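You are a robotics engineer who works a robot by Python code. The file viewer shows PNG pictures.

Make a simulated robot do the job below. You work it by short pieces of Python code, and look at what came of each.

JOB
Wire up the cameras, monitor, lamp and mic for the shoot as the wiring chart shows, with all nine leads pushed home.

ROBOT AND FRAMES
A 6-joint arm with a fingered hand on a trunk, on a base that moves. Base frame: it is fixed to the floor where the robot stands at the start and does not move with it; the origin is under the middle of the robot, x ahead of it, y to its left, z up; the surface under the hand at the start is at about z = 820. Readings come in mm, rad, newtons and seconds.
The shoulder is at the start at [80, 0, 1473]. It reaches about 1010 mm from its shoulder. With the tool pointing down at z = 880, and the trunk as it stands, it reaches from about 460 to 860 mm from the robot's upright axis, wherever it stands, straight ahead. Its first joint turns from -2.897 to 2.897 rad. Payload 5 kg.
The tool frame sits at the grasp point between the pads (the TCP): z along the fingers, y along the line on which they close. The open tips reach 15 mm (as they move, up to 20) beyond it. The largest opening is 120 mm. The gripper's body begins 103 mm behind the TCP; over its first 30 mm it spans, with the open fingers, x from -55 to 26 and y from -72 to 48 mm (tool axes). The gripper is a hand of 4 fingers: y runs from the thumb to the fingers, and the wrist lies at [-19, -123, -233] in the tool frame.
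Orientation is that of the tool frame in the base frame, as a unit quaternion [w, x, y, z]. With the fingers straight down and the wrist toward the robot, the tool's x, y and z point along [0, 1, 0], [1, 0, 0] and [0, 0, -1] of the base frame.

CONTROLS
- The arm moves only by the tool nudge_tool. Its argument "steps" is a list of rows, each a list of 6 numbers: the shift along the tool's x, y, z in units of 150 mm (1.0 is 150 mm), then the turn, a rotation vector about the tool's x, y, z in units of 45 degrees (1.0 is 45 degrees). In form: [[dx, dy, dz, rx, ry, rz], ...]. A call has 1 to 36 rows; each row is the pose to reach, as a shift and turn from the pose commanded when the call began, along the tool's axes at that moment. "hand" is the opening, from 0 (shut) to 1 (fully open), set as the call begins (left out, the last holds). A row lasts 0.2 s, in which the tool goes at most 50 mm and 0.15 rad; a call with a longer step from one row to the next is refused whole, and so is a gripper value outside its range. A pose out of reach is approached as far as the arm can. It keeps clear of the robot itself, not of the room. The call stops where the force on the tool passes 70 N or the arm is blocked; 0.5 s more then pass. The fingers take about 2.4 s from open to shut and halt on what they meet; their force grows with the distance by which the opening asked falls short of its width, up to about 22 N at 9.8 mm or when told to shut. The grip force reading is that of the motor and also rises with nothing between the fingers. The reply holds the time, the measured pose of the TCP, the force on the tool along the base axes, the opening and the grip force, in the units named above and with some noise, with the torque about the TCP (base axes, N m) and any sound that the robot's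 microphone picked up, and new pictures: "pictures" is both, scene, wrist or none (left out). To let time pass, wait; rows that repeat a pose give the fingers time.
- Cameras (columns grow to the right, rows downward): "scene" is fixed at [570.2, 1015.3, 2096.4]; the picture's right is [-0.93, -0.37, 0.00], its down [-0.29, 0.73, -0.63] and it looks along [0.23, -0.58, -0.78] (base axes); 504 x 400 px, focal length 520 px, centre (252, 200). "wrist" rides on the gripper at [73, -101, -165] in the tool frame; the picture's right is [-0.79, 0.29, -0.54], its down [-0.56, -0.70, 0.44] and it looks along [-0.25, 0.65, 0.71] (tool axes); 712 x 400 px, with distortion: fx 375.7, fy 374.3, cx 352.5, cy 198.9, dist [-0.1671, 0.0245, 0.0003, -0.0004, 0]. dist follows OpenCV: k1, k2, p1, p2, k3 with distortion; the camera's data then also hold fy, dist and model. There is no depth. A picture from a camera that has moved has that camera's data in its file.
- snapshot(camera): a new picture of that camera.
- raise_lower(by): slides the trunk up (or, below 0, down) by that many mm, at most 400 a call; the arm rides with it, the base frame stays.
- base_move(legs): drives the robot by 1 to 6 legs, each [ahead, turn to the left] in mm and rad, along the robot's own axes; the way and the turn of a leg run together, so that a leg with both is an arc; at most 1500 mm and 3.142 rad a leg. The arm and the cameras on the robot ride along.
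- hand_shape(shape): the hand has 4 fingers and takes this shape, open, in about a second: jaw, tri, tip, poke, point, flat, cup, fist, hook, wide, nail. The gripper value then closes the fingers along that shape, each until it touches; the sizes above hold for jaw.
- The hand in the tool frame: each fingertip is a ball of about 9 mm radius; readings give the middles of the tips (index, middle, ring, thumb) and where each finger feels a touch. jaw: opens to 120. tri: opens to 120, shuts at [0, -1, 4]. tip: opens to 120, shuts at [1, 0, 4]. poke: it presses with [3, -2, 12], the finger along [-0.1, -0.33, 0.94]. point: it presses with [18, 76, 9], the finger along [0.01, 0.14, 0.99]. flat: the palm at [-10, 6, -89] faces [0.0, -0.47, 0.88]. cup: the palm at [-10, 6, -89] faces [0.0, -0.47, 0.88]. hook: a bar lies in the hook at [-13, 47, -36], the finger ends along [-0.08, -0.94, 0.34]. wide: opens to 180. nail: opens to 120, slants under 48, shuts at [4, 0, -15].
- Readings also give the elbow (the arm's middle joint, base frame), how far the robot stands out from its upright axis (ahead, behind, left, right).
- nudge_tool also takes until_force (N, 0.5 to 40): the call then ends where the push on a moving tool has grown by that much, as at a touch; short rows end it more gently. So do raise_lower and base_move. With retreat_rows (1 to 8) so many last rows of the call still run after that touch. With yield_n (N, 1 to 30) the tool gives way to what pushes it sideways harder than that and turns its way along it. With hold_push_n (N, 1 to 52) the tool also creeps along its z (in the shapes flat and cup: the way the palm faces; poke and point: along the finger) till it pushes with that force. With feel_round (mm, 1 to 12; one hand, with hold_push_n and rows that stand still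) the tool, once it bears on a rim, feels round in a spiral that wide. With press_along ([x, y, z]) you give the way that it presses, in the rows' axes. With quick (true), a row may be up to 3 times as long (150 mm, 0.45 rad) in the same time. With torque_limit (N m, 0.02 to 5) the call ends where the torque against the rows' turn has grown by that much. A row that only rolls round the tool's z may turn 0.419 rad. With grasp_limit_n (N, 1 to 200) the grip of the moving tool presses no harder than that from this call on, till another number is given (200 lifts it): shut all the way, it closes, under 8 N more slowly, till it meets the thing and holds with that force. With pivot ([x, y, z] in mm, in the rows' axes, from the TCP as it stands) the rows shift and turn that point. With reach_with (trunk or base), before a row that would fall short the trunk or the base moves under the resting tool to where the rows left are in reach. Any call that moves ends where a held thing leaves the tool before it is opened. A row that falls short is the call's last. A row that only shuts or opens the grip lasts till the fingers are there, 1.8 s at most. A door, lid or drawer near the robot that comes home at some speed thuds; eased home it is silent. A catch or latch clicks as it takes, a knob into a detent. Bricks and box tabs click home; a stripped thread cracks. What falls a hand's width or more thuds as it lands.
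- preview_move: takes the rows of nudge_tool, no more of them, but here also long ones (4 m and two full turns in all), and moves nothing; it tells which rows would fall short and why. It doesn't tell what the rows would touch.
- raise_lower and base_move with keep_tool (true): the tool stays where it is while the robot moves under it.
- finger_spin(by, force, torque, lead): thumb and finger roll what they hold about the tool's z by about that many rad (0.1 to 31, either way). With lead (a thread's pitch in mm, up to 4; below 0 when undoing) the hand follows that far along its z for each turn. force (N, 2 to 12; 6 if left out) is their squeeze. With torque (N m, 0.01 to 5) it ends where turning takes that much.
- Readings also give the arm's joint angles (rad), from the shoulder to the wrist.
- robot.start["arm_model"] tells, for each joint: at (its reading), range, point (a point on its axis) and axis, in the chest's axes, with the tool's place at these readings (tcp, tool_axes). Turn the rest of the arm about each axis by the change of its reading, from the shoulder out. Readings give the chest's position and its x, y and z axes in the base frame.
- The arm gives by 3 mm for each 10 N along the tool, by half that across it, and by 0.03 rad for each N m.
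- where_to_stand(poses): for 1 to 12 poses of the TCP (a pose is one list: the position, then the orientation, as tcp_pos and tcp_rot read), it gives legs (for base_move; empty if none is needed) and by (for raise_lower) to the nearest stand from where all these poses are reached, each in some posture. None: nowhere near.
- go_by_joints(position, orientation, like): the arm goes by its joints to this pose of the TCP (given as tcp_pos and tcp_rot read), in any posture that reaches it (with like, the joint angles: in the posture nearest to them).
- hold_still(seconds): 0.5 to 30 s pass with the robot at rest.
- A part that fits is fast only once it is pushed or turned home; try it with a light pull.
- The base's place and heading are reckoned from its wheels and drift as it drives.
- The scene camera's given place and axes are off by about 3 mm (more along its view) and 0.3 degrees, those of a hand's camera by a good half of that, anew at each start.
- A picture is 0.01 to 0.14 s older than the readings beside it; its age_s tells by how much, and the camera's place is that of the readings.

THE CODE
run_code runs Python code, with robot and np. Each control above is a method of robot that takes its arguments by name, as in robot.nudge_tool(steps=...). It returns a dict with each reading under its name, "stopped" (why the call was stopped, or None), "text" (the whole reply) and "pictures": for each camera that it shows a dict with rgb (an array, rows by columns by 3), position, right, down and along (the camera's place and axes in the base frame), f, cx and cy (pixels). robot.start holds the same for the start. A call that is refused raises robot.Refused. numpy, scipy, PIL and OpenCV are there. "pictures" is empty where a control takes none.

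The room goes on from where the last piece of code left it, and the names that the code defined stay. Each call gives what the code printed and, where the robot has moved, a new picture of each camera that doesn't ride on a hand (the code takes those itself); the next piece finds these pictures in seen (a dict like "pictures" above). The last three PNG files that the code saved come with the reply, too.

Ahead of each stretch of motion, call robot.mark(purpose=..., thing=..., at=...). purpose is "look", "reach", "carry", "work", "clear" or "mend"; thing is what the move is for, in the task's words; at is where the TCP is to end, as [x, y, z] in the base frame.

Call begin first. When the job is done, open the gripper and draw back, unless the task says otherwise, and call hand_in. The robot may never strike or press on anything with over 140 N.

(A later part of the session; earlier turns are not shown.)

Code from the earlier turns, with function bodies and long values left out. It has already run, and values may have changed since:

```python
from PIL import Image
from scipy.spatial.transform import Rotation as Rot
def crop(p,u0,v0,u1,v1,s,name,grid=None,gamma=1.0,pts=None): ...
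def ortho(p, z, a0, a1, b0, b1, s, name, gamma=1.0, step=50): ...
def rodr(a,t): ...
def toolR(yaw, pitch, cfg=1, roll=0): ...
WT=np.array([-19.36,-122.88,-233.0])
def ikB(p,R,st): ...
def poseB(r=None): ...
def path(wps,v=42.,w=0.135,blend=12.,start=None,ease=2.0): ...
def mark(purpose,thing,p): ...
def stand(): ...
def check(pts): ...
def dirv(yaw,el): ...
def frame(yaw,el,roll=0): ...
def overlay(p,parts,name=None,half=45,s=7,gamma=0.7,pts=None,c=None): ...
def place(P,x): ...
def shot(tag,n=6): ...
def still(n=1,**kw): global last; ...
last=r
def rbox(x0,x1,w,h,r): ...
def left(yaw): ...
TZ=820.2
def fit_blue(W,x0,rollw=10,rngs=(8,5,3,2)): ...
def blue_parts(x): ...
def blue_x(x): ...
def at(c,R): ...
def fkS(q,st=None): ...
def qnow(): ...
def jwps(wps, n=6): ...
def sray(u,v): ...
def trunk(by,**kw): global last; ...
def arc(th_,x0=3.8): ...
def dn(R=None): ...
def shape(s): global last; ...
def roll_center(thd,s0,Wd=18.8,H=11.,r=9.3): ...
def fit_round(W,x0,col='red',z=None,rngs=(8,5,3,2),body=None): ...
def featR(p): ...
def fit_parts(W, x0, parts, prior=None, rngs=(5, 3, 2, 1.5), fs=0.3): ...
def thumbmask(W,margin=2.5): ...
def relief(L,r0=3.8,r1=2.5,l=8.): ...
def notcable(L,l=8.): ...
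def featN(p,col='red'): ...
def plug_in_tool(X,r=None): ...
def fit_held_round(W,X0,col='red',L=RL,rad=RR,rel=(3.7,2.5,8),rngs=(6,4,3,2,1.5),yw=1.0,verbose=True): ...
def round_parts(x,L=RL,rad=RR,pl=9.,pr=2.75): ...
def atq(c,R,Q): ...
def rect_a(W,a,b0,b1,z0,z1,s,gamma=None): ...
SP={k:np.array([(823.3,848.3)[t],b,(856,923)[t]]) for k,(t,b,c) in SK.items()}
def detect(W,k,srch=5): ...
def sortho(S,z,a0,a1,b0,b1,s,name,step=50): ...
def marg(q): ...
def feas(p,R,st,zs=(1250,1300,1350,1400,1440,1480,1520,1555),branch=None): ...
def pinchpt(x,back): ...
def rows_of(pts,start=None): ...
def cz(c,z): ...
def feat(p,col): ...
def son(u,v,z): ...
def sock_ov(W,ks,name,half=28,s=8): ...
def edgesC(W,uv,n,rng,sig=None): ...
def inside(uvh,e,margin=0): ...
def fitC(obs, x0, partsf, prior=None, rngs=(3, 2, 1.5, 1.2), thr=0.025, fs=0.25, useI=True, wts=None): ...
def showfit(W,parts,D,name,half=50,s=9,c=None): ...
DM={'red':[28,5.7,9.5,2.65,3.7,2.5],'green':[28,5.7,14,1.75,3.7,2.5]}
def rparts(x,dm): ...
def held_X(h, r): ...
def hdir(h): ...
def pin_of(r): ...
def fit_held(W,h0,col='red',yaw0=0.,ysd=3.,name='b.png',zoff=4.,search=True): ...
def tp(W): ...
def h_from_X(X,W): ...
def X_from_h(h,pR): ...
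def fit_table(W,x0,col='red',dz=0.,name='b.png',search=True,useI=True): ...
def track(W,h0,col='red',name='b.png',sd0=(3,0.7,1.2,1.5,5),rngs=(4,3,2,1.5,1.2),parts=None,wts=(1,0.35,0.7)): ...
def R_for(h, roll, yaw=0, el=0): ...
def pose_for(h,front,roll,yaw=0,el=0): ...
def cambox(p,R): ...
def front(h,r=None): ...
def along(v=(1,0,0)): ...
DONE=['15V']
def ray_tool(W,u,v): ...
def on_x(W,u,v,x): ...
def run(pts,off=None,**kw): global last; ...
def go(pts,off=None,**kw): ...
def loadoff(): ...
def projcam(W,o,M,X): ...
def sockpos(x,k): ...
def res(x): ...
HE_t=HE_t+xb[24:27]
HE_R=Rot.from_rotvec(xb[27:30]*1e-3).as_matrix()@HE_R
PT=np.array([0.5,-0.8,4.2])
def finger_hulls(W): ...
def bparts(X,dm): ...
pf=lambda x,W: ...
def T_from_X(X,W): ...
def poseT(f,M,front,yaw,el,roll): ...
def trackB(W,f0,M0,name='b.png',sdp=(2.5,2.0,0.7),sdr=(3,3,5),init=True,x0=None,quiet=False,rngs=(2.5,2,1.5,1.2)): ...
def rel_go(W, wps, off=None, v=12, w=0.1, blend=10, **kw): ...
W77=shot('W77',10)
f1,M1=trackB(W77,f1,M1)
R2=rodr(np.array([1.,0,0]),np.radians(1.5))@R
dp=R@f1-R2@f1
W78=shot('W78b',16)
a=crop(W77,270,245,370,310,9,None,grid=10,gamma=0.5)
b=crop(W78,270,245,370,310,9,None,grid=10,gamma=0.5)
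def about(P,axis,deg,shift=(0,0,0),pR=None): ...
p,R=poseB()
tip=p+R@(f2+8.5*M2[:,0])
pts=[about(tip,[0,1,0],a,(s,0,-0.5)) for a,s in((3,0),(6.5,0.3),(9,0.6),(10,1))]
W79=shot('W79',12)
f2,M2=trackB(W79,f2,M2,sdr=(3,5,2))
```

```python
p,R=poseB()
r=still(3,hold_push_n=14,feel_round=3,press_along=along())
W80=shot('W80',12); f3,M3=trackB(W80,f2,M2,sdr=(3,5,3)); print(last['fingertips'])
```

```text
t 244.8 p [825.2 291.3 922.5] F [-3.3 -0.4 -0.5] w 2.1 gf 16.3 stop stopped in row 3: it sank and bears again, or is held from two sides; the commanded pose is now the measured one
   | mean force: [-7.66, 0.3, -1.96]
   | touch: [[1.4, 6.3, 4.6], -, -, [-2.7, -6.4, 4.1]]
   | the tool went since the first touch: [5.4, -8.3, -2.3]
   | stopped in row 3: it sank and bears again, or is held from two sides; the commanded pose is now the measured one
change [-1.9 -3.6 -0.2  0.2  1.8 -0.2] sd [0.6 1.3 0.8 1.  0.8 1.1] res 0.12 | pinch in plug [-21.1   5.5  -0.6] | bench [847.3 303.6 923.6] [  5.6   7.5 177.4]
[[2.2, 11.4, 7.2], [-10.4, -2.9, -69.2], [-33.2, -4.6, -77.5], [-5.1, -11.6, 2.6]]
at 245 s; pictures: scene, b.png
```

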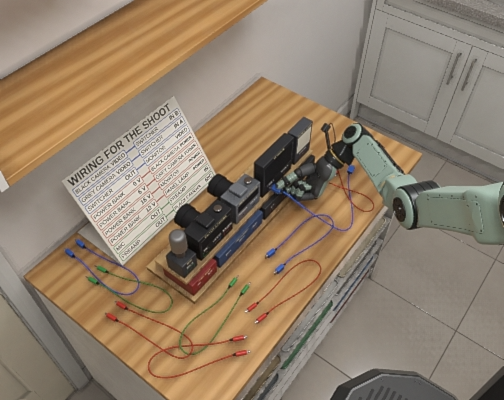

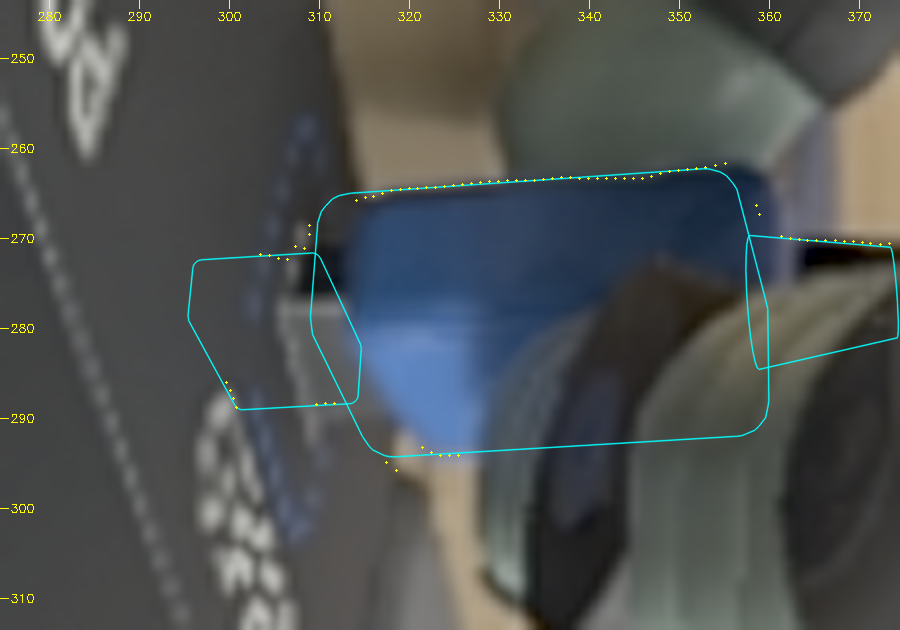

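```python
p,R=poseB(); print(R.round(3),poseB(W79['r'])[1].round(3),np.degrees(Rot.from_matrix(R@poseB(W79['r'])[1].T).as_rotvec()).round(1))
best=None
f3,M3=trackB(W80,f2,M2,sdp=(4,4,1),sdr=(2,5,5),x0=[-4.5,-3.5,0,0,2,0])
print([(p+R@np.array(t)).round(1) for t in last['fingertips']],last['ft_torque'])
crop(W80,280,245,380,315,10,'a.png',grid=10,gamma=0.5);
```

```text
[[ 0.794 -0.153  0.588]
 [-0.593  0.017  0.805]
 [-0.133 -0.988 -0.078]] [[ 0.747 -0.237  0.62 ]
 [-0.643 -0.022  0.766]
 [-0.168 -0.971 -0.169]] [ 2.9 -4.9  3.1]
change [-4.1 -4.1  0.1  0.5  1.  -1.2] sd [0.2 0.7 0.4 1.2 0.9 1.4] res 0.2 | pinch in plug [-19.    6.   -0.9] | bench [845.  304.2 922.7] [  6.6   6.6 177.5]
[array([829.4, 296. , 910.4]), array([776.7, 241.7, 932.1]), array([754. , 248.5, 937.5]), array([824.5, 296.2, 934.4])] [0.04, 0.01, 0.05]
at 245 s; pictures: b.png, a.png
```

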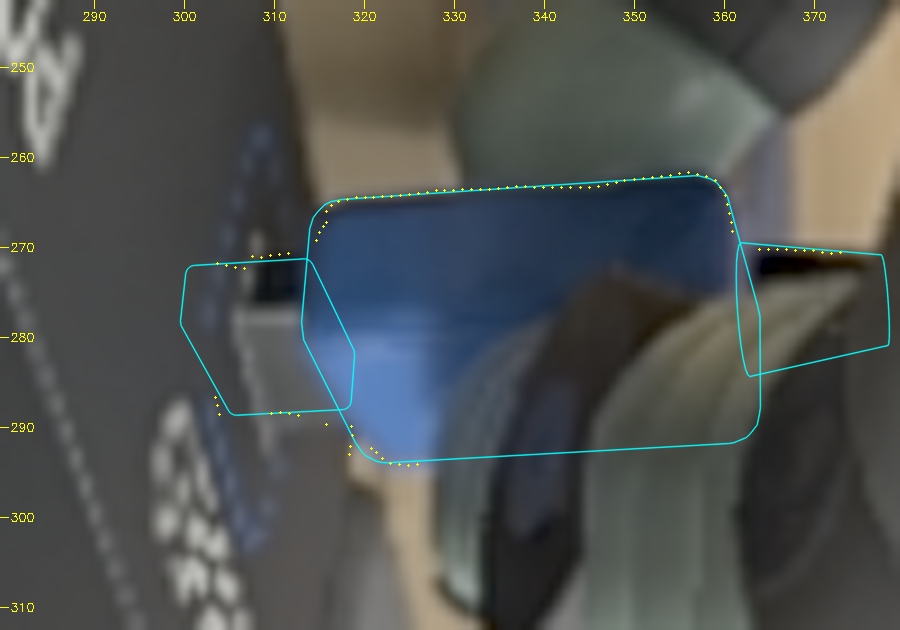

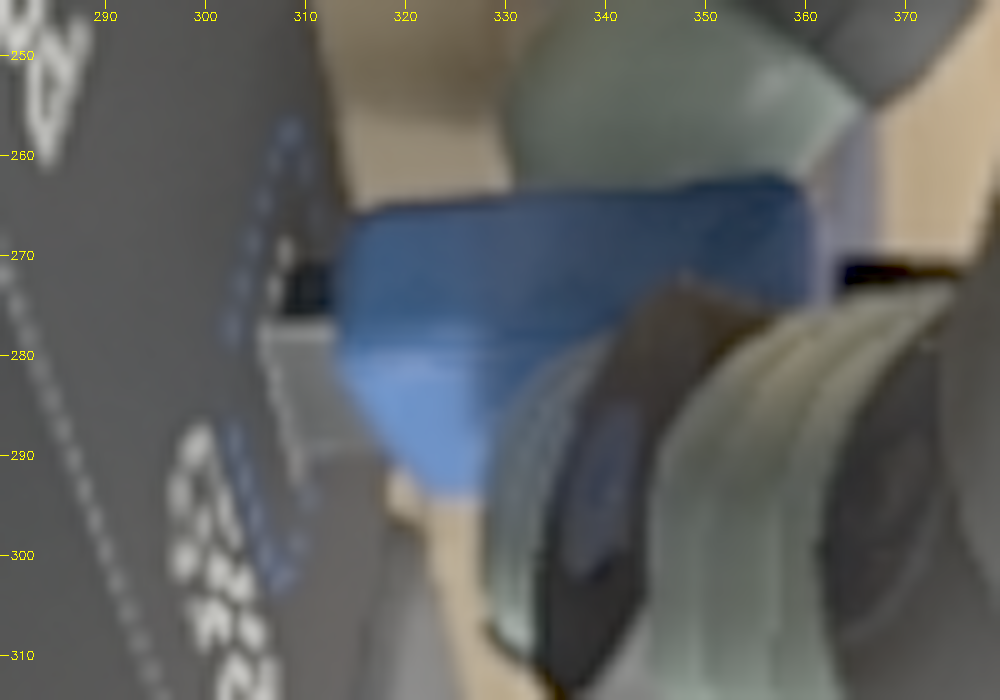

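```python
p,R=poseB(); P=SP['MON_VID']
def ab2(P,rv,shift=(0,0,0)):
    p,R=poseB(); Q=Rot.from_rotvec(np.radians(rv)).as_matrix(); return P+Q@(p-P)+np.array(shift,float),Q@R
pts=[ab2(P,np.array([0,6,-5])*s) for s in(0.4,0.8,1,1,1,1,1)]
d=np.array([1,0.12,0.05]); d/=np.linalg.norm(d)
go(pts,hold_push_n=18,press_along=along(d))
W81=shot('W81',12); crop(W81,280,245,380,315,10,'a.png',grid=10,gamma=0.5); print(last['fingertips'])
```

```text
t 246.6 p [827.8 290.5 923.5] F [-16.6  -5.3  -1.4] w 2.1 gf 15.9 stop None
   | mean force: [-16.15, -0.17, -0.61]
   | touch: [[1.1, 4.8, 4.7], -, -, [-5.2, -5.0, 2.7]]
[[2.2, 11.4, 7.2], [-10.4, -2.9, -69.2], [-33.2, -4.6, -77.5], [-6.3, -11.1, 2.2]]
at 247 s; pictures: scene, a.png
```

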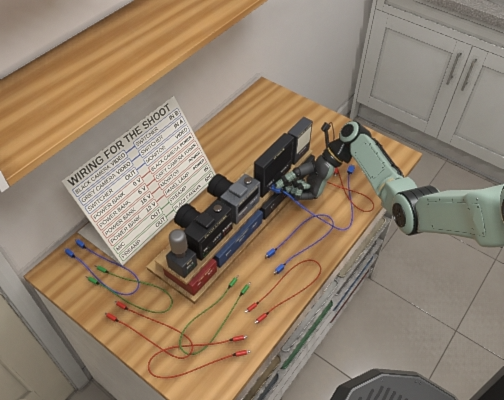

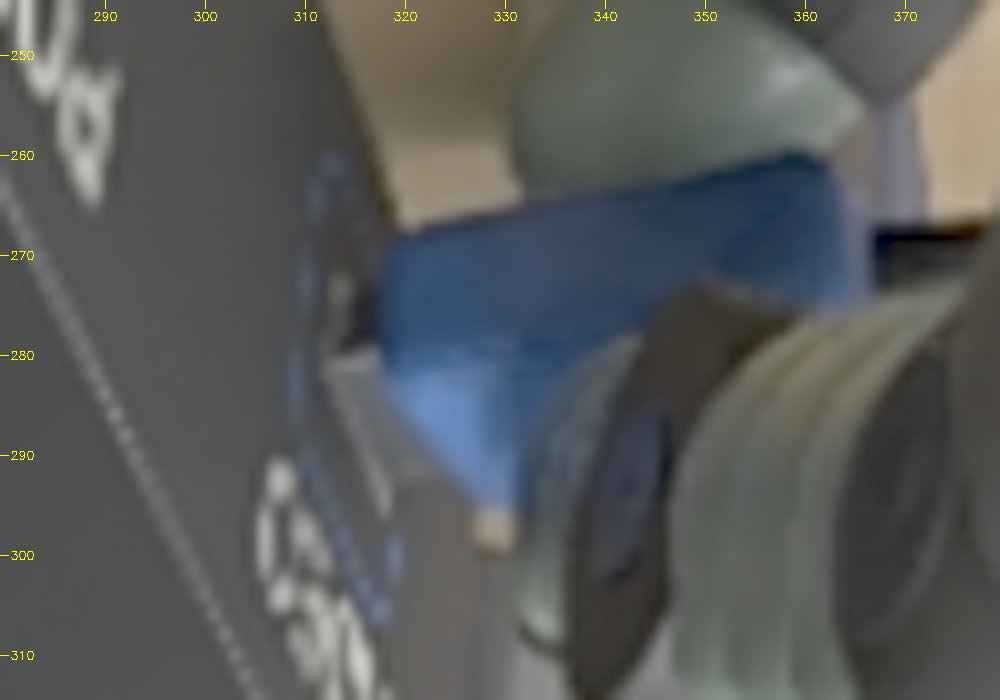

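```python
def fit_in_socket(W,k,x0,name='b.png',roll0=180,col='blue',lat=1.0):
    # plug whose tongue passes through the socket's mouth: x = depth still out, db, dz, yaw, el, roll
    S=SP[k]
    def X(x): return np.r_[S+[0,x[1],x[2]]-x[0]*dirv(x[3],x[4]),x[3],x[4],x[5]]
    if col=='blue':
        def pf(x,W):
            P=bparts(X(x),DM['blue']); return [P[0],place(rbox(0,max(x[0],1.3),13,4.7,0.6),X(x)),P[2]]
    else: pf=lambda x,W:[rparts(X(x),DM[col])[i] for i in(0,2)]
    prior=lambda x:np.r_[x[1]/lat,x[2]/lat,(x[5]-roll0)/3,x[3]/15,x[4]/15]; best=None
    for s_ in x0:
        try: x,e,D,sd=fitC([W],np.array(s_,float),pf,prior,rngs=(3,2,1.5,1.2),wts=(1,.1,.3),useI=(col!='blue'))
        except Exception as ex: continue
        sc=sum(d[7].sum() for d in D)/(e+0.15)
        if best is None or sc>best[0]: best=(sc,x,e,D,sd)
    _,x,e,D,sd=best; print('out,db,dz,yaw,el,roll',x.round(1),'sd',sd.round(1),round(e,2)); showfit(W,pf(x,W),D,name,s=9)
    Xx=X(x); p,R=tp(W); print('tips in plug',[(frame(*Xx[3:]).T@(p+R@np.array(W['r']['fingertips'][i])-Xx[:3])).round(1) for i in(0,3)]); return Xx
fit_in_socket(W80,'MON_VID',[[3.5,0,0,y,e,180] for y in(0,7,14) for e in(0,6)],name='a.png')
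Xs=fit_in_socket(W81,'MON_VID',[[3,0,0,y,e,180] for y in(0,7,14) for e in(0,6)])
```

```text
out,db,dz,yaw,el,roll [  3.5   0.7  -0.1   6.5   6.7 178.6] sd [0.3 0.9 0.5 1.8 1.3 1.3] 0.1
tips in plug [array([-17.6,   5.4,  11. ]), array([-19.7,   5.3, -13.5])]
out,db,dz,yaw,el,roll [  3.9   0.   -0.3  12.9   1.3 182.8] sd [0.6 0.5 0.4 2.7 1.9 3.7] 0.11
tips in plug [array([-15.1,   4.9,  11.8]), array([-17.8,   1.9, -12.4])]
at 247 s; pictures: a.png, b.png
```

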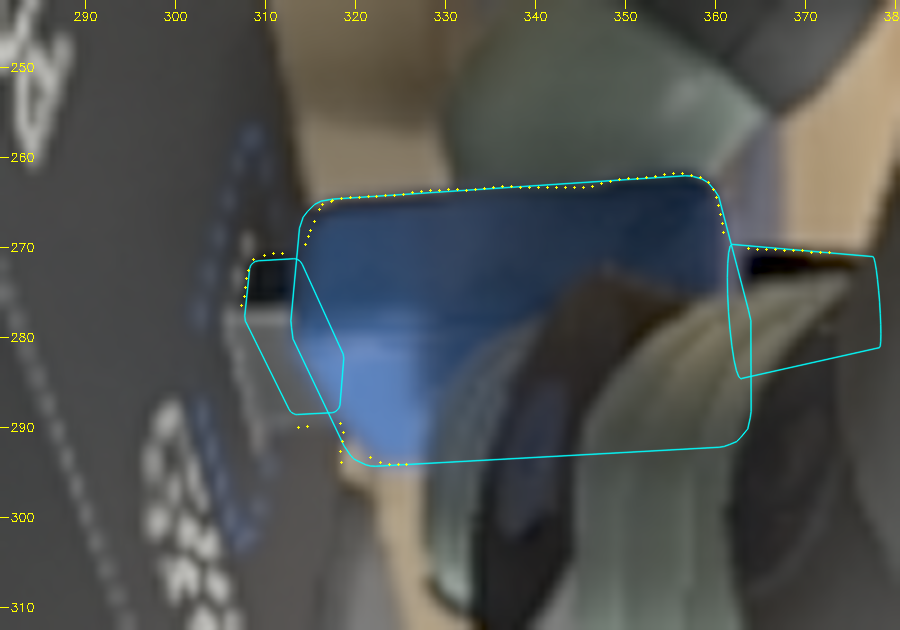

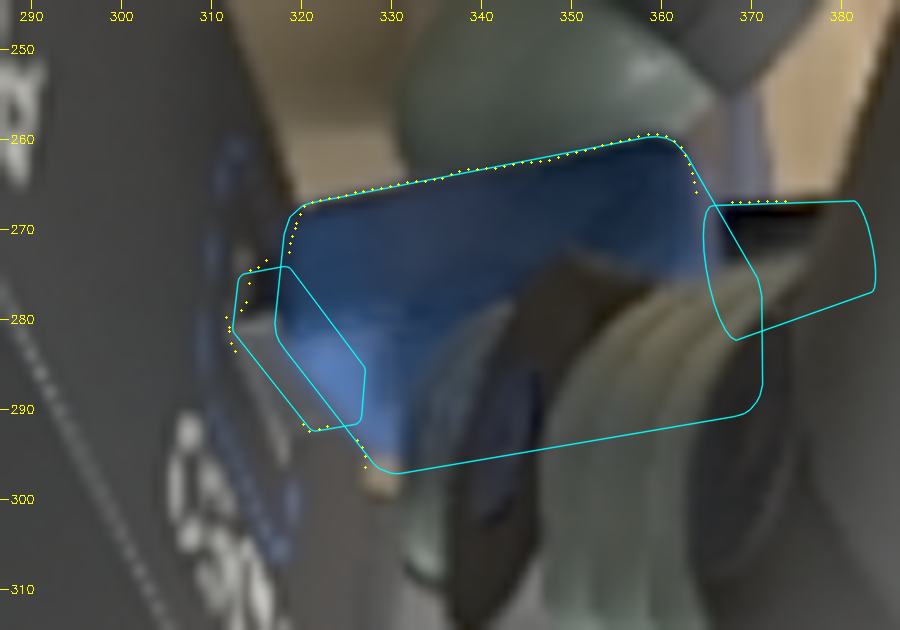

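```python
p,R=poseB(); print(np.degrees(Rot.from_matrix(R@poseB(W80['r'])[1].T).as_rotvec()).round(1))
pts=[ab2(np.array([830,294.5,923.]),np.array([0,0,-5])*s,(0,5*s,0)) for s in(0.3,0.65,1,1,1)]
go(pts,hold_push_n=8,press_along=along())
W82=shot('W82',12); Xs=fit_in_socket(W82,'MON_VID',[[3,0,0,y,e,180] for y in(-5,0,7,14) for e in(0,6)]); print(last['fingertips'])
```

```text
[-0.1  6.  -4.9]
t 247.8 p [825.8 295.3 924.2] F [-11.6  -4.4  -1. ] w 2.1 gf 16.0 stop None
   | mean force: [-13.01, -2.51, -0.55]
   | touch: [[1.5, 6.5, 5.6], -, -, [-4.7, -4.9, 3.7]]
out,db,dz,yaw,el,roll [  3.5   0.1  -0.1   0.4   0.8 179.8] sd [0.2 0.5 0.3 1.4 1.  1. ] 0.1
tips in plug [array([-15.6,   3.8,  11.7]), array([-18.3,   3.5, -12.9])]
[[2.2, 11.4, 7.2], [-10.4, -2.9, -69.2], [-33.2, -4.6, -77.5], [-5.4, -11.5, 1.7]]
at 248 s; pictures: scene, b.png
```

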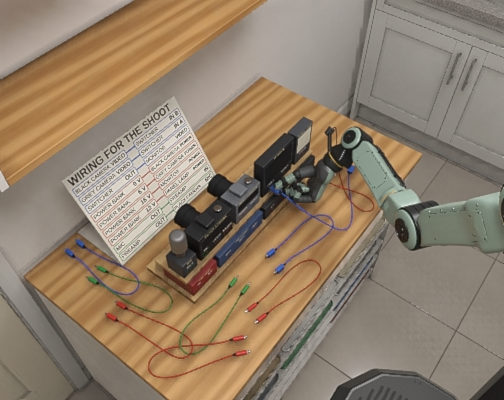

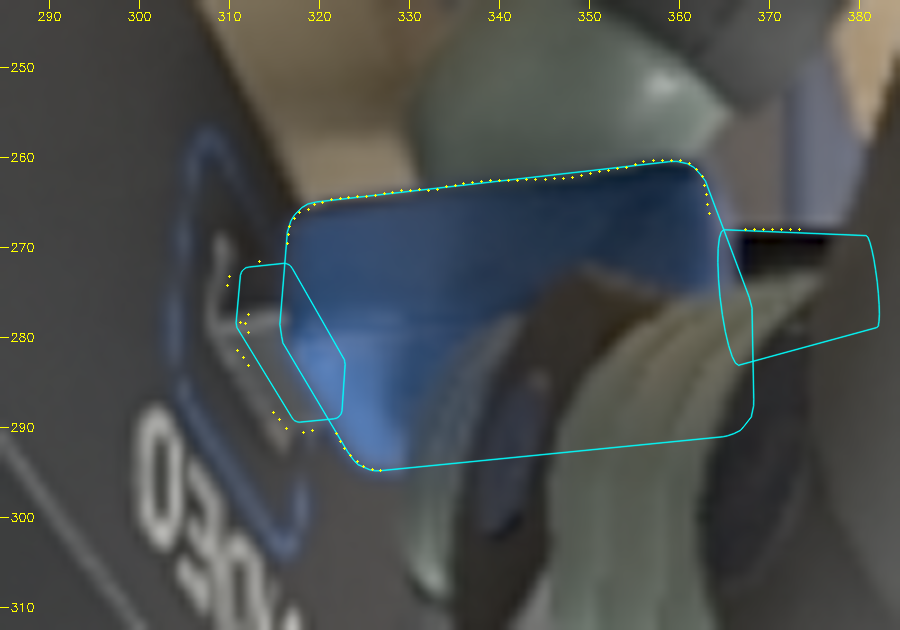

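```python
d=np.array([1,0.15,0.03]); d/=np.linalg.norm(d)
still(6,hand=0,grasp_limit_n=22,hold_push_n=22,press_along=along(d))
W83=shot('W83',12); Xs=fit_in_socket(W83,'MON_VID',[[o,0,0,y,0,180] for y in(-5,0,7,14) for o in(0,3)]); print(last['fingertips'])
```

```text
t 249.2 p [827.7 295.5 923.6] F [-21.1  -9.8  -1.5] w 1.6 gf 21.7 stop None
   | mean force: [-18.51, -2.13, -1.0]
   | touch: [[2.0, 8.2, 6.0], -, -, [-4.8, -3.8, 2.7]]
out,db,dz,yaw,el,roll [  3.    0.2  -0.   -0.3   3.6 179.8] sd [0.2 0.5 0.4 1.6 1.2 1.2] 0.15
tips in plug [array([-16.2,   5.1,  11.9]), array([-17. ,   1.4, -12.3])]
[[2.4, 12.1, 5.5], [-10.4, -2.9, -69.2], [-33.2, -4.6, -77.5], [-7.2, -10.3, 3.0]]
at 249 s; pictures: scene, b.png
```

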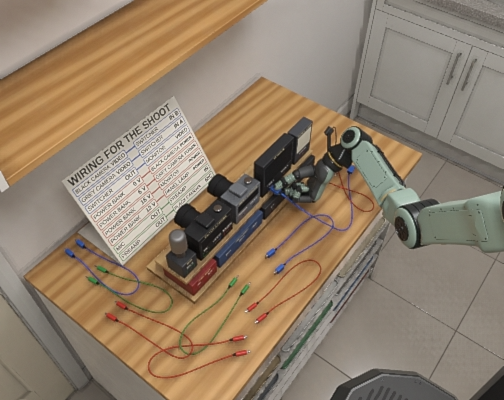

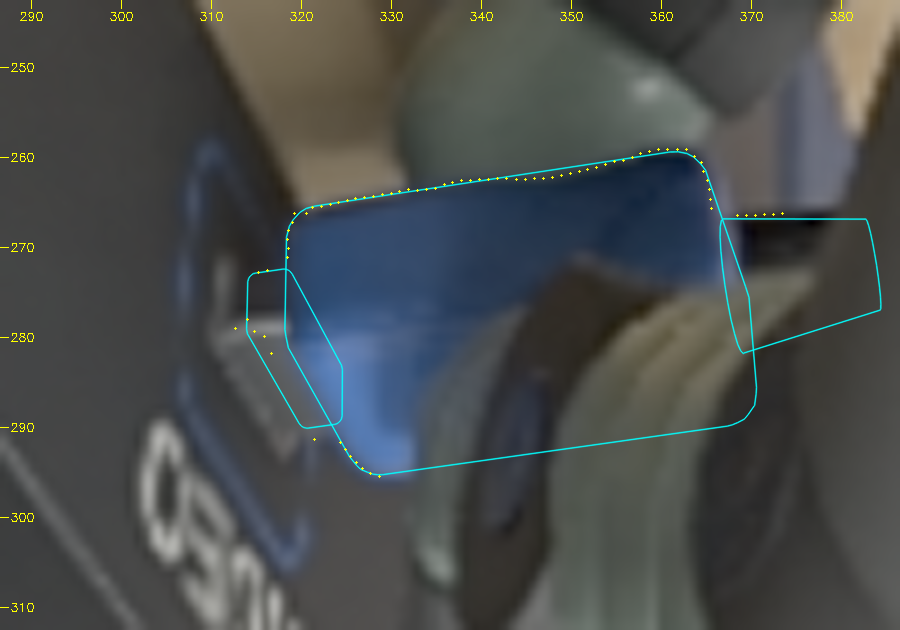

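```python
p,R=poseB()
pts=[(p+[0,-b,0.5],R) for b in(1,2,3,3.5,3.5,3.5)]
go(pts,hold_push_n=22,press_along=along())
W84=shot('W84',12); Xs=fit_in_socket(W84,'MON_VID',[[o,0,0,y,0,180] for y in(-5,0,7,14) for o in(0,3)]); print(last['fingertips'])
```

```text
t 250.6 p [828.4 295.5 923.8] F [-22.   -2.5  -0.5] w 1.0 gf 22.0 stop None
   | mean force: [-21.7, 3.48, -0.92]
   | touch: [[0.8, 8.8, 8.3], -, -, [-5.6, -3.8, 3.4]]
out,db,dz,yaw,el,roll [ -1.3  -0.1  -0.1  -7.3   7.  180.3] sd [0.2 0.5 0.3 1.8 1.5 1.3] 0.13
tips in plug [array([-19.7,   7. ,  10.6]), array([-19.4,   3.5, -13.6])]
[[2.4, 12.1, 5.5], [-10.4, -2.9, -69.2], [-33.2, -4.6, -77.5], [-7.2, -10.3, 3.0]]
at 251 s; pictures: scene, b.png
```

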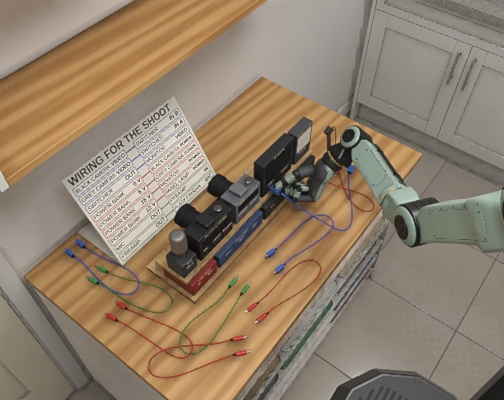

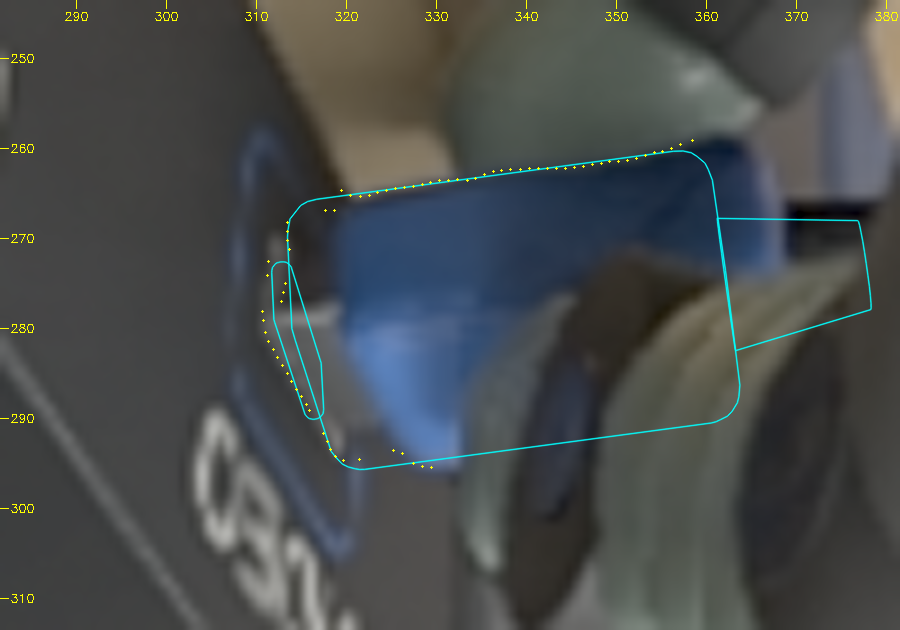

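```python
p,R=poseB(); print([(p+R@np.array(t)).round(1) for t in last['fingertips']])
mark('mend','blue lead plug in monitor video: regrip at its rear',p+[-14,4,0])
still(8,hold_push_n=3,press_along=along())
W85=shot('W85',12); Xs=fit_in_socket(W85,'MON_VID',[[o,0,0,y,0,180] for y in(-5,0,7) for o in(3,5)]); print(last['fingertips'])
p,R=poseB(); print([(p+R@np.array(t)).round(1) for t in last['fingertips']])
```

```text
[array([830.7, 298.4, 910.8]), array([773.5, 254.8, 939.3]), array([753.1, 265.4, 947.3]), array([828.5, 302.1, 934.9])]
t 252.4 p [826.  294.4 923.2] F [-3.4 -2.8 -2.5] w 0.5 gf 22.0 stop None
   | mean force: [-7.94, -0.86, -2.43]
   | touch: [[1.2, 5.8, 5.1], -, -, [-4.3, -4.1, 3.2]]
out,db,dz,yaw,el,roll [  3.4  -0.   -1.6   0.2   0.9 180.2] sd [0.3 0.5 0.4 1.6 1.1 1.2] 0.15
tips in plug [array([-16.9,   6. ,  11.6]), array([-18.3,   3. , -14.1])]
[[2.4, 12.1, 5.5], [-10.4, -2.9, -69.2], [-33.2, -4.6, -77.5], [-6.5, -12.0, 2.4]]
[array([828.3, 297.2, 910.2]), array([770.8, 254.1, 938.5]), array([750.4, 264.8, 946.4]), array([826.5, 300.1, 935.8])]
at 252 s; pictures: scene, b.png
```

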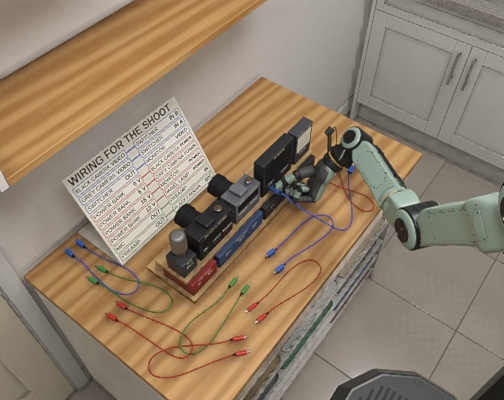

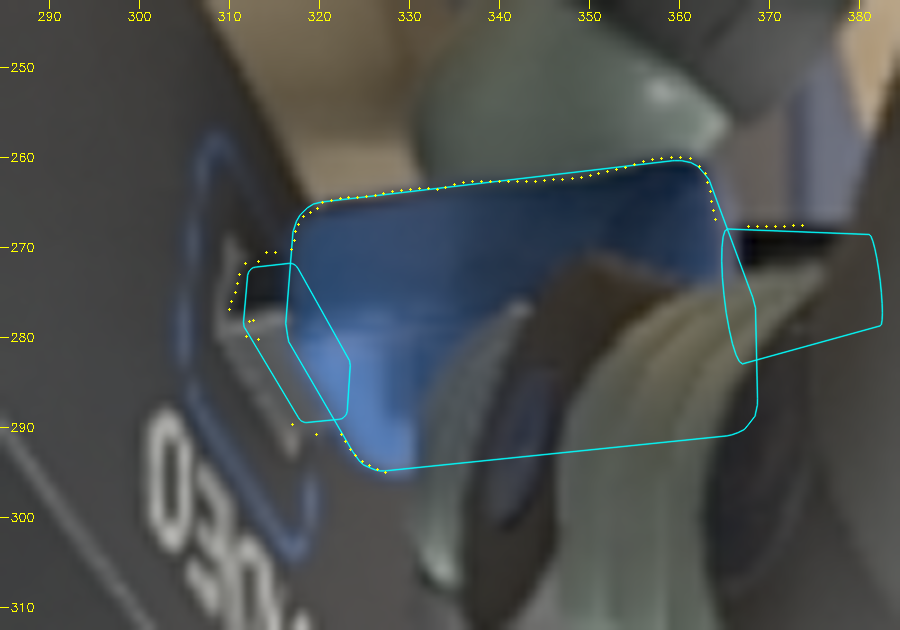

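```python
p,R=poseB(); R2=rodr(np.array([0,1.,0]),np.radians(-7))@R; print(R.round(2),R2.round(2))
tgt=atq([815.5,303.2,922.3],R2,PT)
pts=[(p+[-0.5,0,0],R),(p+[-1.5,0,0],R),(p+[-4,0,-0.5],R)]+path([tgt],v=6,blend=6,start=(p+[-4,0,-0.5],R))
go(pts,off=np.array([1.8,1.4,1.2]),hand=22/120,grasp_limit_n=10)
W86=shot('W86',12); Xs=fit_in_socket(W86,'MON_VID',[[o,0,0,y,e,180] for y in(-7,0,7) for o in(3,5) for e in(0,10)]); print(last['fingertips'])
```

```text
[[ 0.66 -0.26  0.71]
 [-0.72  0.06  0.69]
 [-0.22 -0.96 -0.15]] [[ 0.68 -0.14  0.72]
 [-0.72  0.06  0.69]
 [-0.14 -0.99 -0.06]]
t 254.0 p [811.3 302.3 921.5] F [-0.6 -0.2  0.3] w 21.3 gf 0.1 stop None
out,db,dz,yaw,el,roll [  4.2  -0.2   0.7   2.2   0.8 181.2] sd [0.4 0.7 0.4 1.6 1.1 0.8] 0.09
tips in plug [array([-31. ,  -4.4,  23.4]), array([-26.9,  -2.8, -18.4])]
[[0.9, 20.6, 5.6], [-10.8, -3.6, -54.9], [-32.5, -8.1, -64.2], [-0.3, -21.4, 4.2]]
at 255 s; pictures: scene, b.png
```

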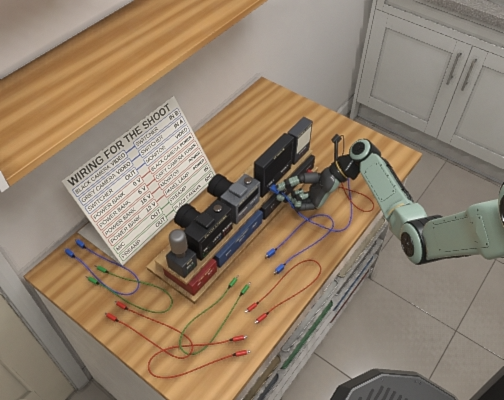

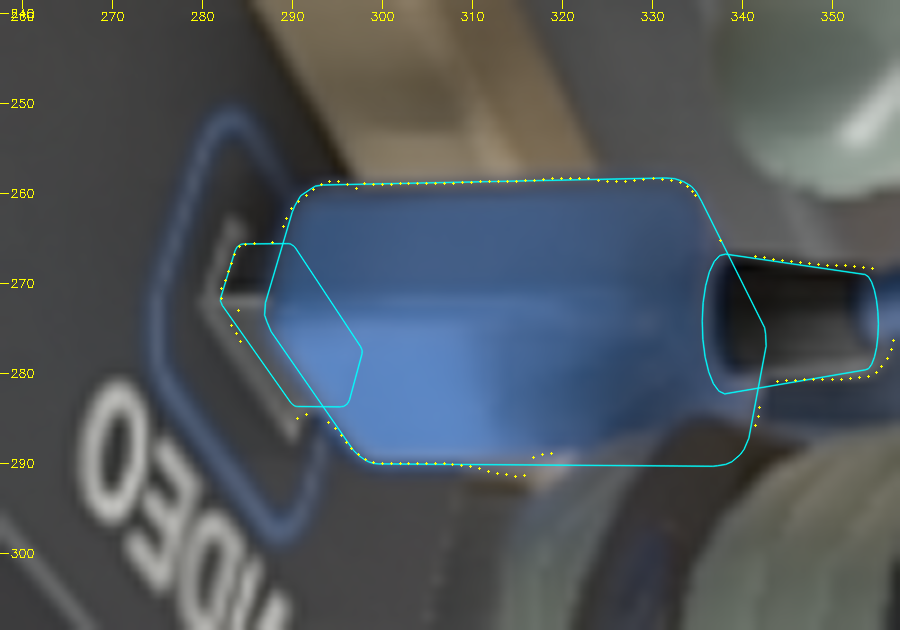

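```python
p,R=poseB()
go([(p+[0,-2.5,1],R),(p+[0,-4.5,2],R),(p+[0,-4.5,2],R),(p+[0,-4.5,2],R)],hand=0,grasp_limit_n=10)
W87=shot('W87',8); Xs=fit_in_socket(W87,'MON_VID',[[o,0,0,y,e,180] for y in(-7,0,7) for o in(3,5) for e in(0,)]); print(last['fingertips'])
```

```text
t 259.5 p [810.4 296.2 922.8] F [-1.5  0.7 -0.5] w 3.5 gf 10.2 stop None
   | mean force: [-0.64, 0.08, -0.16]
   | touch: [[3.5, 4.9, 5.7], -, -, [1.9, -6.6, 4.7]]
out,db,dz,yaw,el,roll [  4.2  -0.4  -0.2   3.5   0.7 181.3] sd [0.5 0.8 0.5 1.  0.7 0.9] 0.04
tips in plug [array([-29.8,   1.6,  11.6]), array([-28.2,   2.1, -13.4])]
[[2.0, 10.9, 5.9], [-11.1, -4.2, -63.1], [-32.4, -8.6, -72.0], [0.4, -14.1, 4.8]]
at 260 s; pictures: scene, b.png
```

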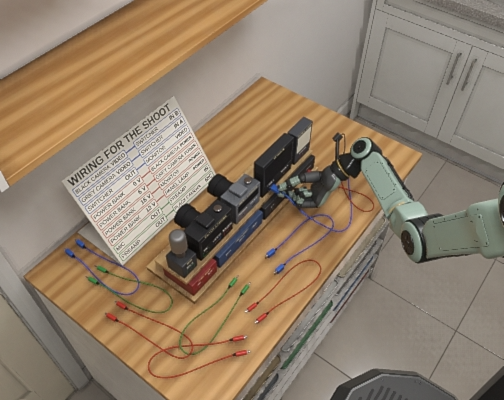

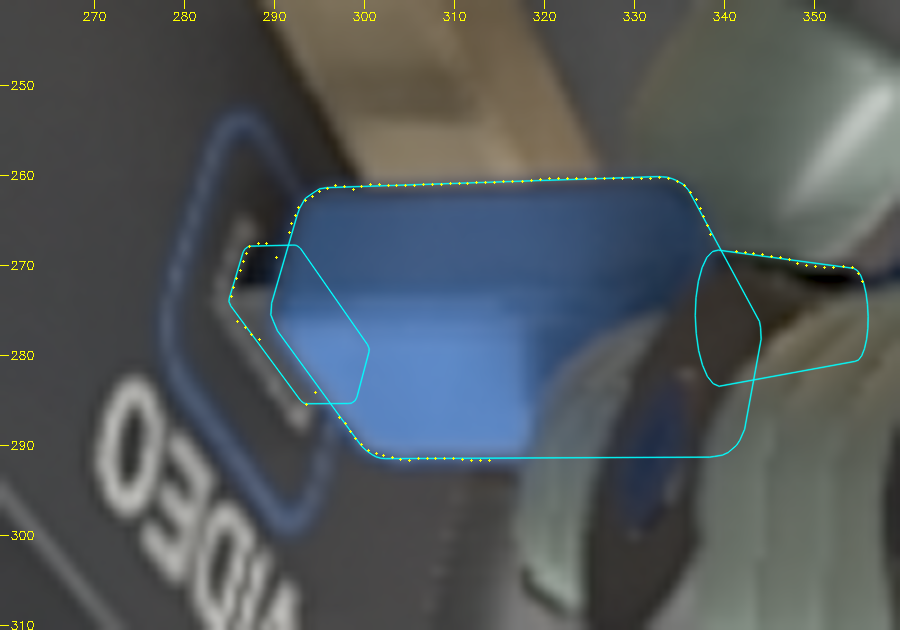

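```python
mark('work','blue lead plug into monitor video',poseB()[0]+[8,0,0])
still(7,hand=0,grasp_limit_n=13,hold_push_n=20,press_along=along())
W88=shot('W88',8); Xs=fit_in_socket(W88,'MON_VID',[[o,0,0,y,e,180] for y in(-7,0,7) for o in(0,2,4) for e in(0,)]); print(last['fingertips'])
```

```text
t 261.4 p [819.3 295.  923. ] F [-14.   -2.5   0.1] w 3.6 gf 13.4 stop None
   | mean force: [-11.53, 1.3, 0.18]
   | touch: [[0.6, 6.2, 4.5], -, -, [-1.6, -4.7, 2.8]]
   | heard: snap
out,db,dz,yaw,el,roll [ -0.3  -0.1  -0.6   3.8   1.7 181. ] sd [0.4 0.6 0.4 1.2 0.8 0.9] 0.11
tips in plug [array([-25.8,   3.6,  12.2]), array([-27.3,   2.9, -12.9])]
[[2.5, 12.3, 5.9], [-10.5, -2.8, -69.1], [-33.2, -4.2, -78.2], [-2.5, -12.2, 2.9]]
at 261 s; pictures: scene, b.png
```

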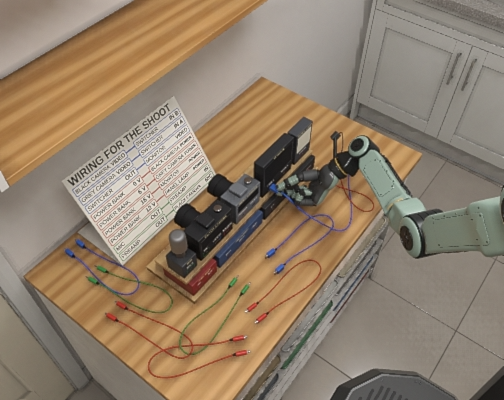

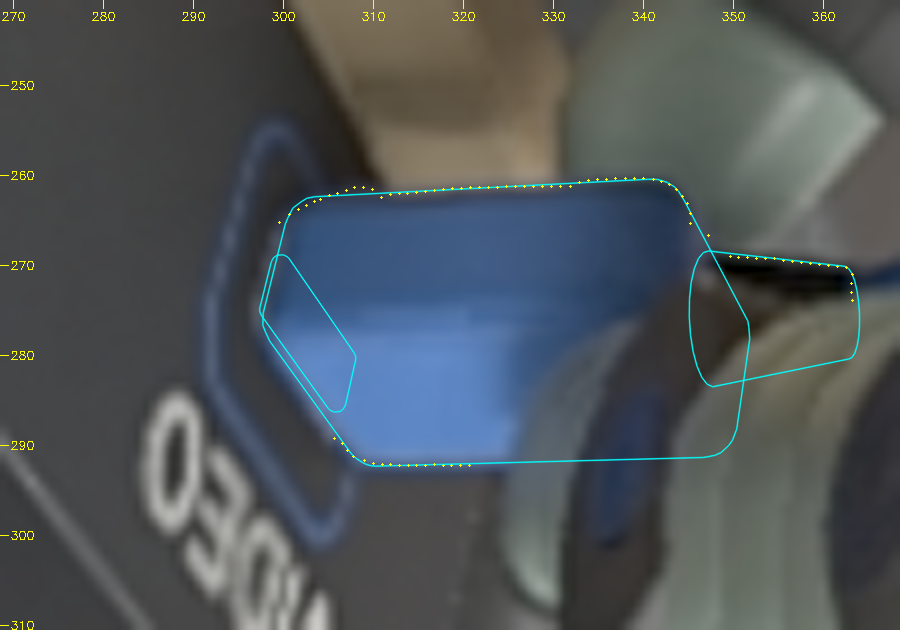

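```python
DONE.append('MON_VID')
def qs(p,R,z=None,st=None):
    st=st or stand(); st=tuple(st[:3])+(z or st[3],); s=[q for q in ikB(p,R,st) if q[4]<0]; return (s[0].round(2),round(marg(s[0]),2)) if s else None
print(stand())
for z in(1485,1440,1400,1360):
    print(z,qs(*at([726,15,830],toolR(-58,18)),z),qs(*at([726,15,900],toolR(-58,18)),z),qs(*at([805,413,860],toolR(0,18)),z),qs(*at([760,413,900],toolR(0,18)),z))
p,R=at([726,15,830],toolR(-58,18)); print(p+R@WT,cambox(p,R))
```

```text
(np.float64(148.44492501478695), np.float64(468.4096436212157), np.float64(2.471970711991065), np.float64(1482.9))
1485 None (array([ 0.56,  0.83,  0.44, -0.72, -1.41,  2.34]), np.float64(0.09)) (array([-0.09,  0.29,  1.26, -0.69, -1.38,  1.88]), np.float64(0.62)) (array([-0.1 ,  0.17,  1.55, -0.68, -1.52,  1.79]), np.float64(0.49))
1440 None (array([ 0.56,  0.74,  0.75, -0.7 , -1.58,  2.2 ]), np.float64(0.4)) (array([-0.09,  0.28,  1.4 , -0.68, -1.49,  1.79]), np.float64(0.52)) (array([-0.1 ,  0.18,  1.66, -0.68, -1.62,  1.7 ]), np.float64(0.39))
1400 (array([ 0.56,  0.78,  0.58, -0.71, -1.48,  2.28]), np.float64(0.23)) (array([ 0.56,  0.72,  0.91, -0.71, -1.68,  2.11]), np.float64(0.33)) (array([-0.09,  0.29,  1.51, -0.68, -1.58,  1.72]), np.float64(0.43)) (array([-0.1 ,  0.2 ,  1.76, -0.69, -1.71,  1.63]), np.float64(0.3))
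1360 (array([ 0.56,  0.73,  0.8 , -0.7 , -1.6 ,  2.17]), np.float64(0.4)) (array([ 0.56,  0.72,  1.03, -0.72, -1.77,  2.03]), np.float64(0.24)) (array([-0.09,  0.3 ,  1.61, -0.68, -1.66,  1.65]), np.float64(0.34)) (array([-0.1 ,  0.23,  1.84, -0.7 , -1.79,  1.56]), np.float64(0.22))
[ 782.474  154.997 1029.315] (array([812.,  38., 983.]), array([ 854.,   79., 1024.]))
at 261 s; pictures: none, as the robot has not moved
```

```python
RACK=[(811,1000,84,692,820,835),(823,1000,92,685,835,887),(836,1000,90,688,887,905),(848,900,195,343,905,1037),(848,900,96,182,905,1027),(848,1000,360,625,905,1002),(848,920,630,690,905,1022)]
def boxdist(P,B):
    lo=np.array(B[0::2]);hi=np.array(B[1::2]); return np.linalg.norm(np.maximum(np.maximum(lo-P,P-hi),0),axis=-1)
CAMC=HE_t-12.5*HE_R[:,2]; CAMBOX=np.array([CAMC+HE_R@(12.5*np.array([i,j,k])) for i in(-1,0,1) for j in(-1,0,1) for k in(-1,0,1)])
HANDP=np.array([[x,y,z] for x in(-55,26) for y,z in((48,-103),(10,-103),(-30,-103),(-72,-118),(-80,-150),(0,-150))],float)
def clear(pts):
    out=[]
    for p,R in pts:
        c=min(boxdist(p+CAMBOX@R.T,B).min() for B in RACK); w=min(boxdist(p+R@WT,B) for B in RACK)-48; hb=min(boxdist(p+HANDP@R.T,B).min() for B in RACK)
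        out.append((c,w,hb))
    o=np.array(out); print('clearance cam, wrist, body',o.min(0).round(0),'at rows',o.argmin(0))
p,R=poseB(); p0=p-[0.5,0,0]
end=at([728,15,995],toolR(-58,18))
pts=[(p0,R)]*2+path([(p0-R[:,2]*32,R),at([745,215,975],toolR(-5,32,1,55)),at([730,90,995],toolR(-38,22,1,15)),end],v=36,w=0.135,blend=14,start=(p0,R))
clear(pts); check(pts)
mark('clear','blue lead plug in monitor video',p0-R[:,2]*32)
go(pts,off=loadoff(),hand=24/120)
mark('reach','blue lead, second plug',at([728,15,830],toolR(-58,18))[0])
shape('nail'); trunk(-90)
W89=shot('W89',8); crop(W89,0,0,712,400,2,'a.png',grid=50,gamma=0.8); ortho(W89,TZ+5,660,830,-50,140,5,'b.png',gamma=0.8,step=20);
```

```text
clearance cam, wrist, body [ 74. 126.  67.] at rows [ 0 18  0]
n 19 qmin [ 0.56  0.3   0.94 -0.71 -1.71  1.48] qmax [ 0.76  0.72  1.65  0.88 -1.48  2.09] nan 0 maxstep 0.2
t 265.8 p [726.1  16.7 979.4] F [-0.4 -0.1  0.2] w 24.0 gf 0.1 stop None
t 266.7 p [725.6  16.6 979.9] F [ 0.2 -0.3 -0.2] w 111.9 gf 0.1 stop None
t 268.4 p [725.8  16.  891.6] F [0.  0.9 0.1] w 112.0 gf 0.1 stop None
at 269 s; pictures: scene, a.png, b.png
```

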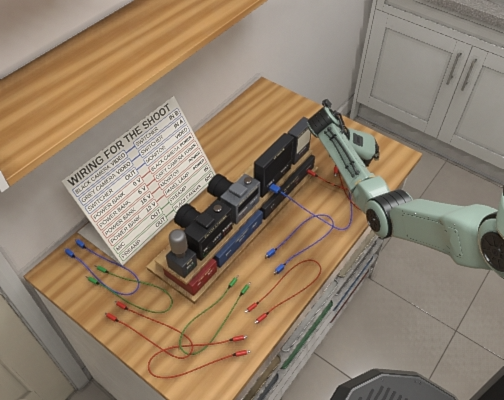

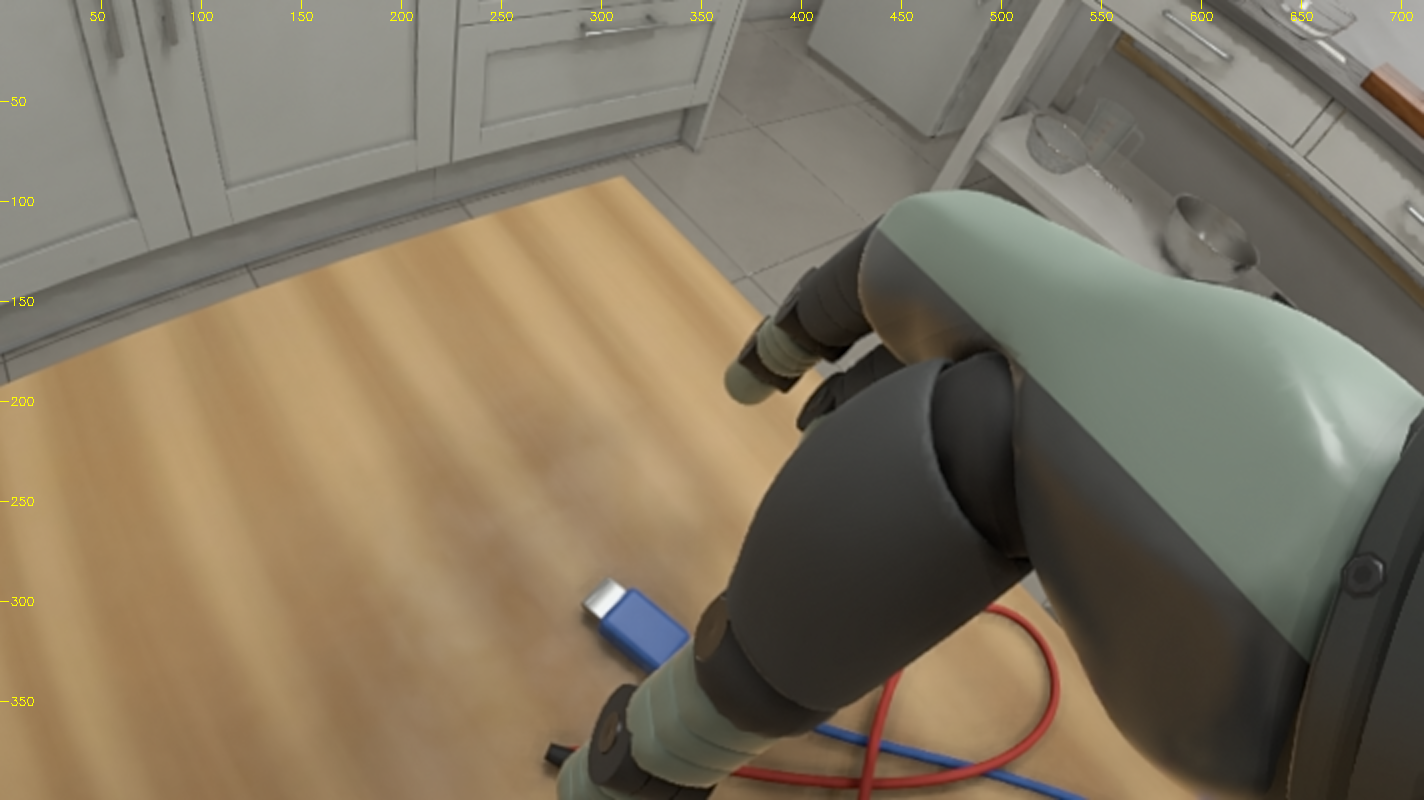

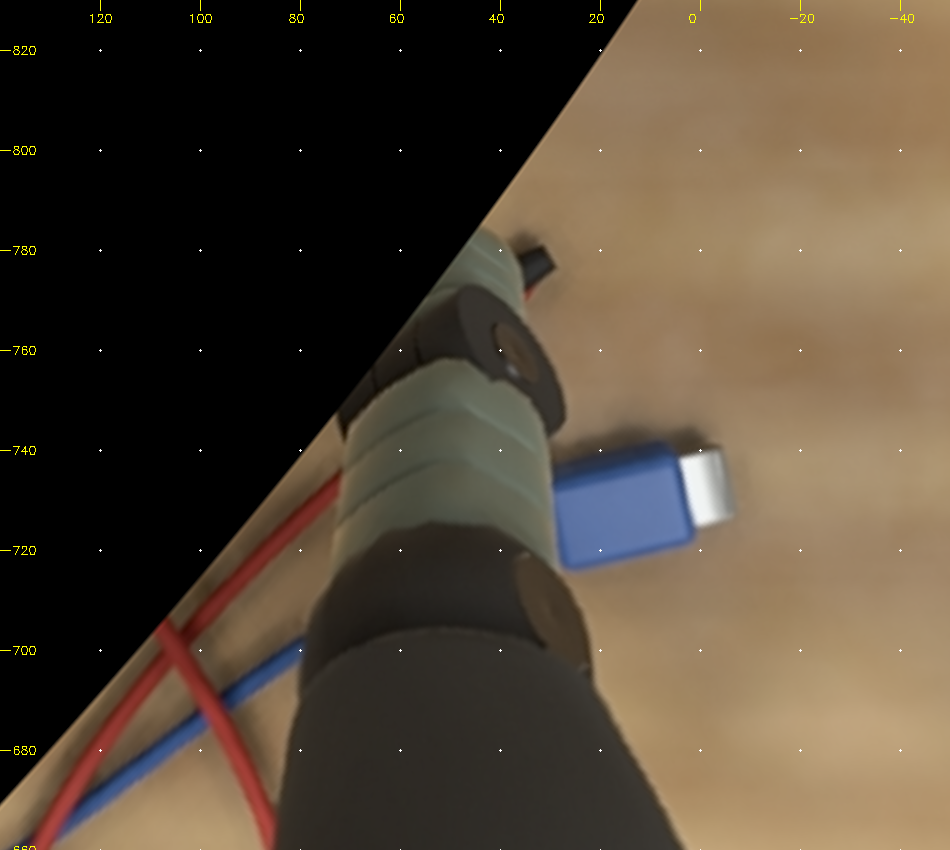

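```python
xb=fit_blue(W89,(733,4,-76,0),rollw=1)
c=np.array([xb[0],xb[1],0])-18*dirv(xb[2],0); Rg=toolR(-58,18); u=left(-58); print(c)
pts=path([at(cz(c,870),Rg)],v=4.5,blend=8)
pts+=path([at(cz(c-2*u,TZ+16.5),Rg),at(cz(c-14*u,TZ+16),Rg),at(cz(c-27*u,TZ+14),Rg)],v=7,blend=7,start=pts[-1])
clear(pts); print(len(pts))
go(pts,hand=33/120)
W90=shot('W90',8); xb=fit_blue(W90,np.r_[xb[:2]-20*u[:2],-62,0],rollw=1); overlay(W90,blue_parts(blue_x(xb)),'a.png',half=80,s=5); print(last['fingertips'])
```

```text
[732.139   3.333 -77.239   1.24 ] 0.51 79
[728.164  20.888   0.   ]
clearance cam, wrist, body [16. 18. 65.] at rows [13 14  9]
20
t 275.7 p [705.    4.7 818. ] F [-0.5 -0.2  0.3] w 33.3 gf 0.2 stop None
[715.097  -6.267 -69.962   0.006] 0.49 94
[[4.8, 26.3, -15.2], [-11.8, -4.4, -54.6], [-33.3, -7.9, -64.4], [2.5, -27.0, -16.3]]
at 276 s; pictures: scene, a.png
```

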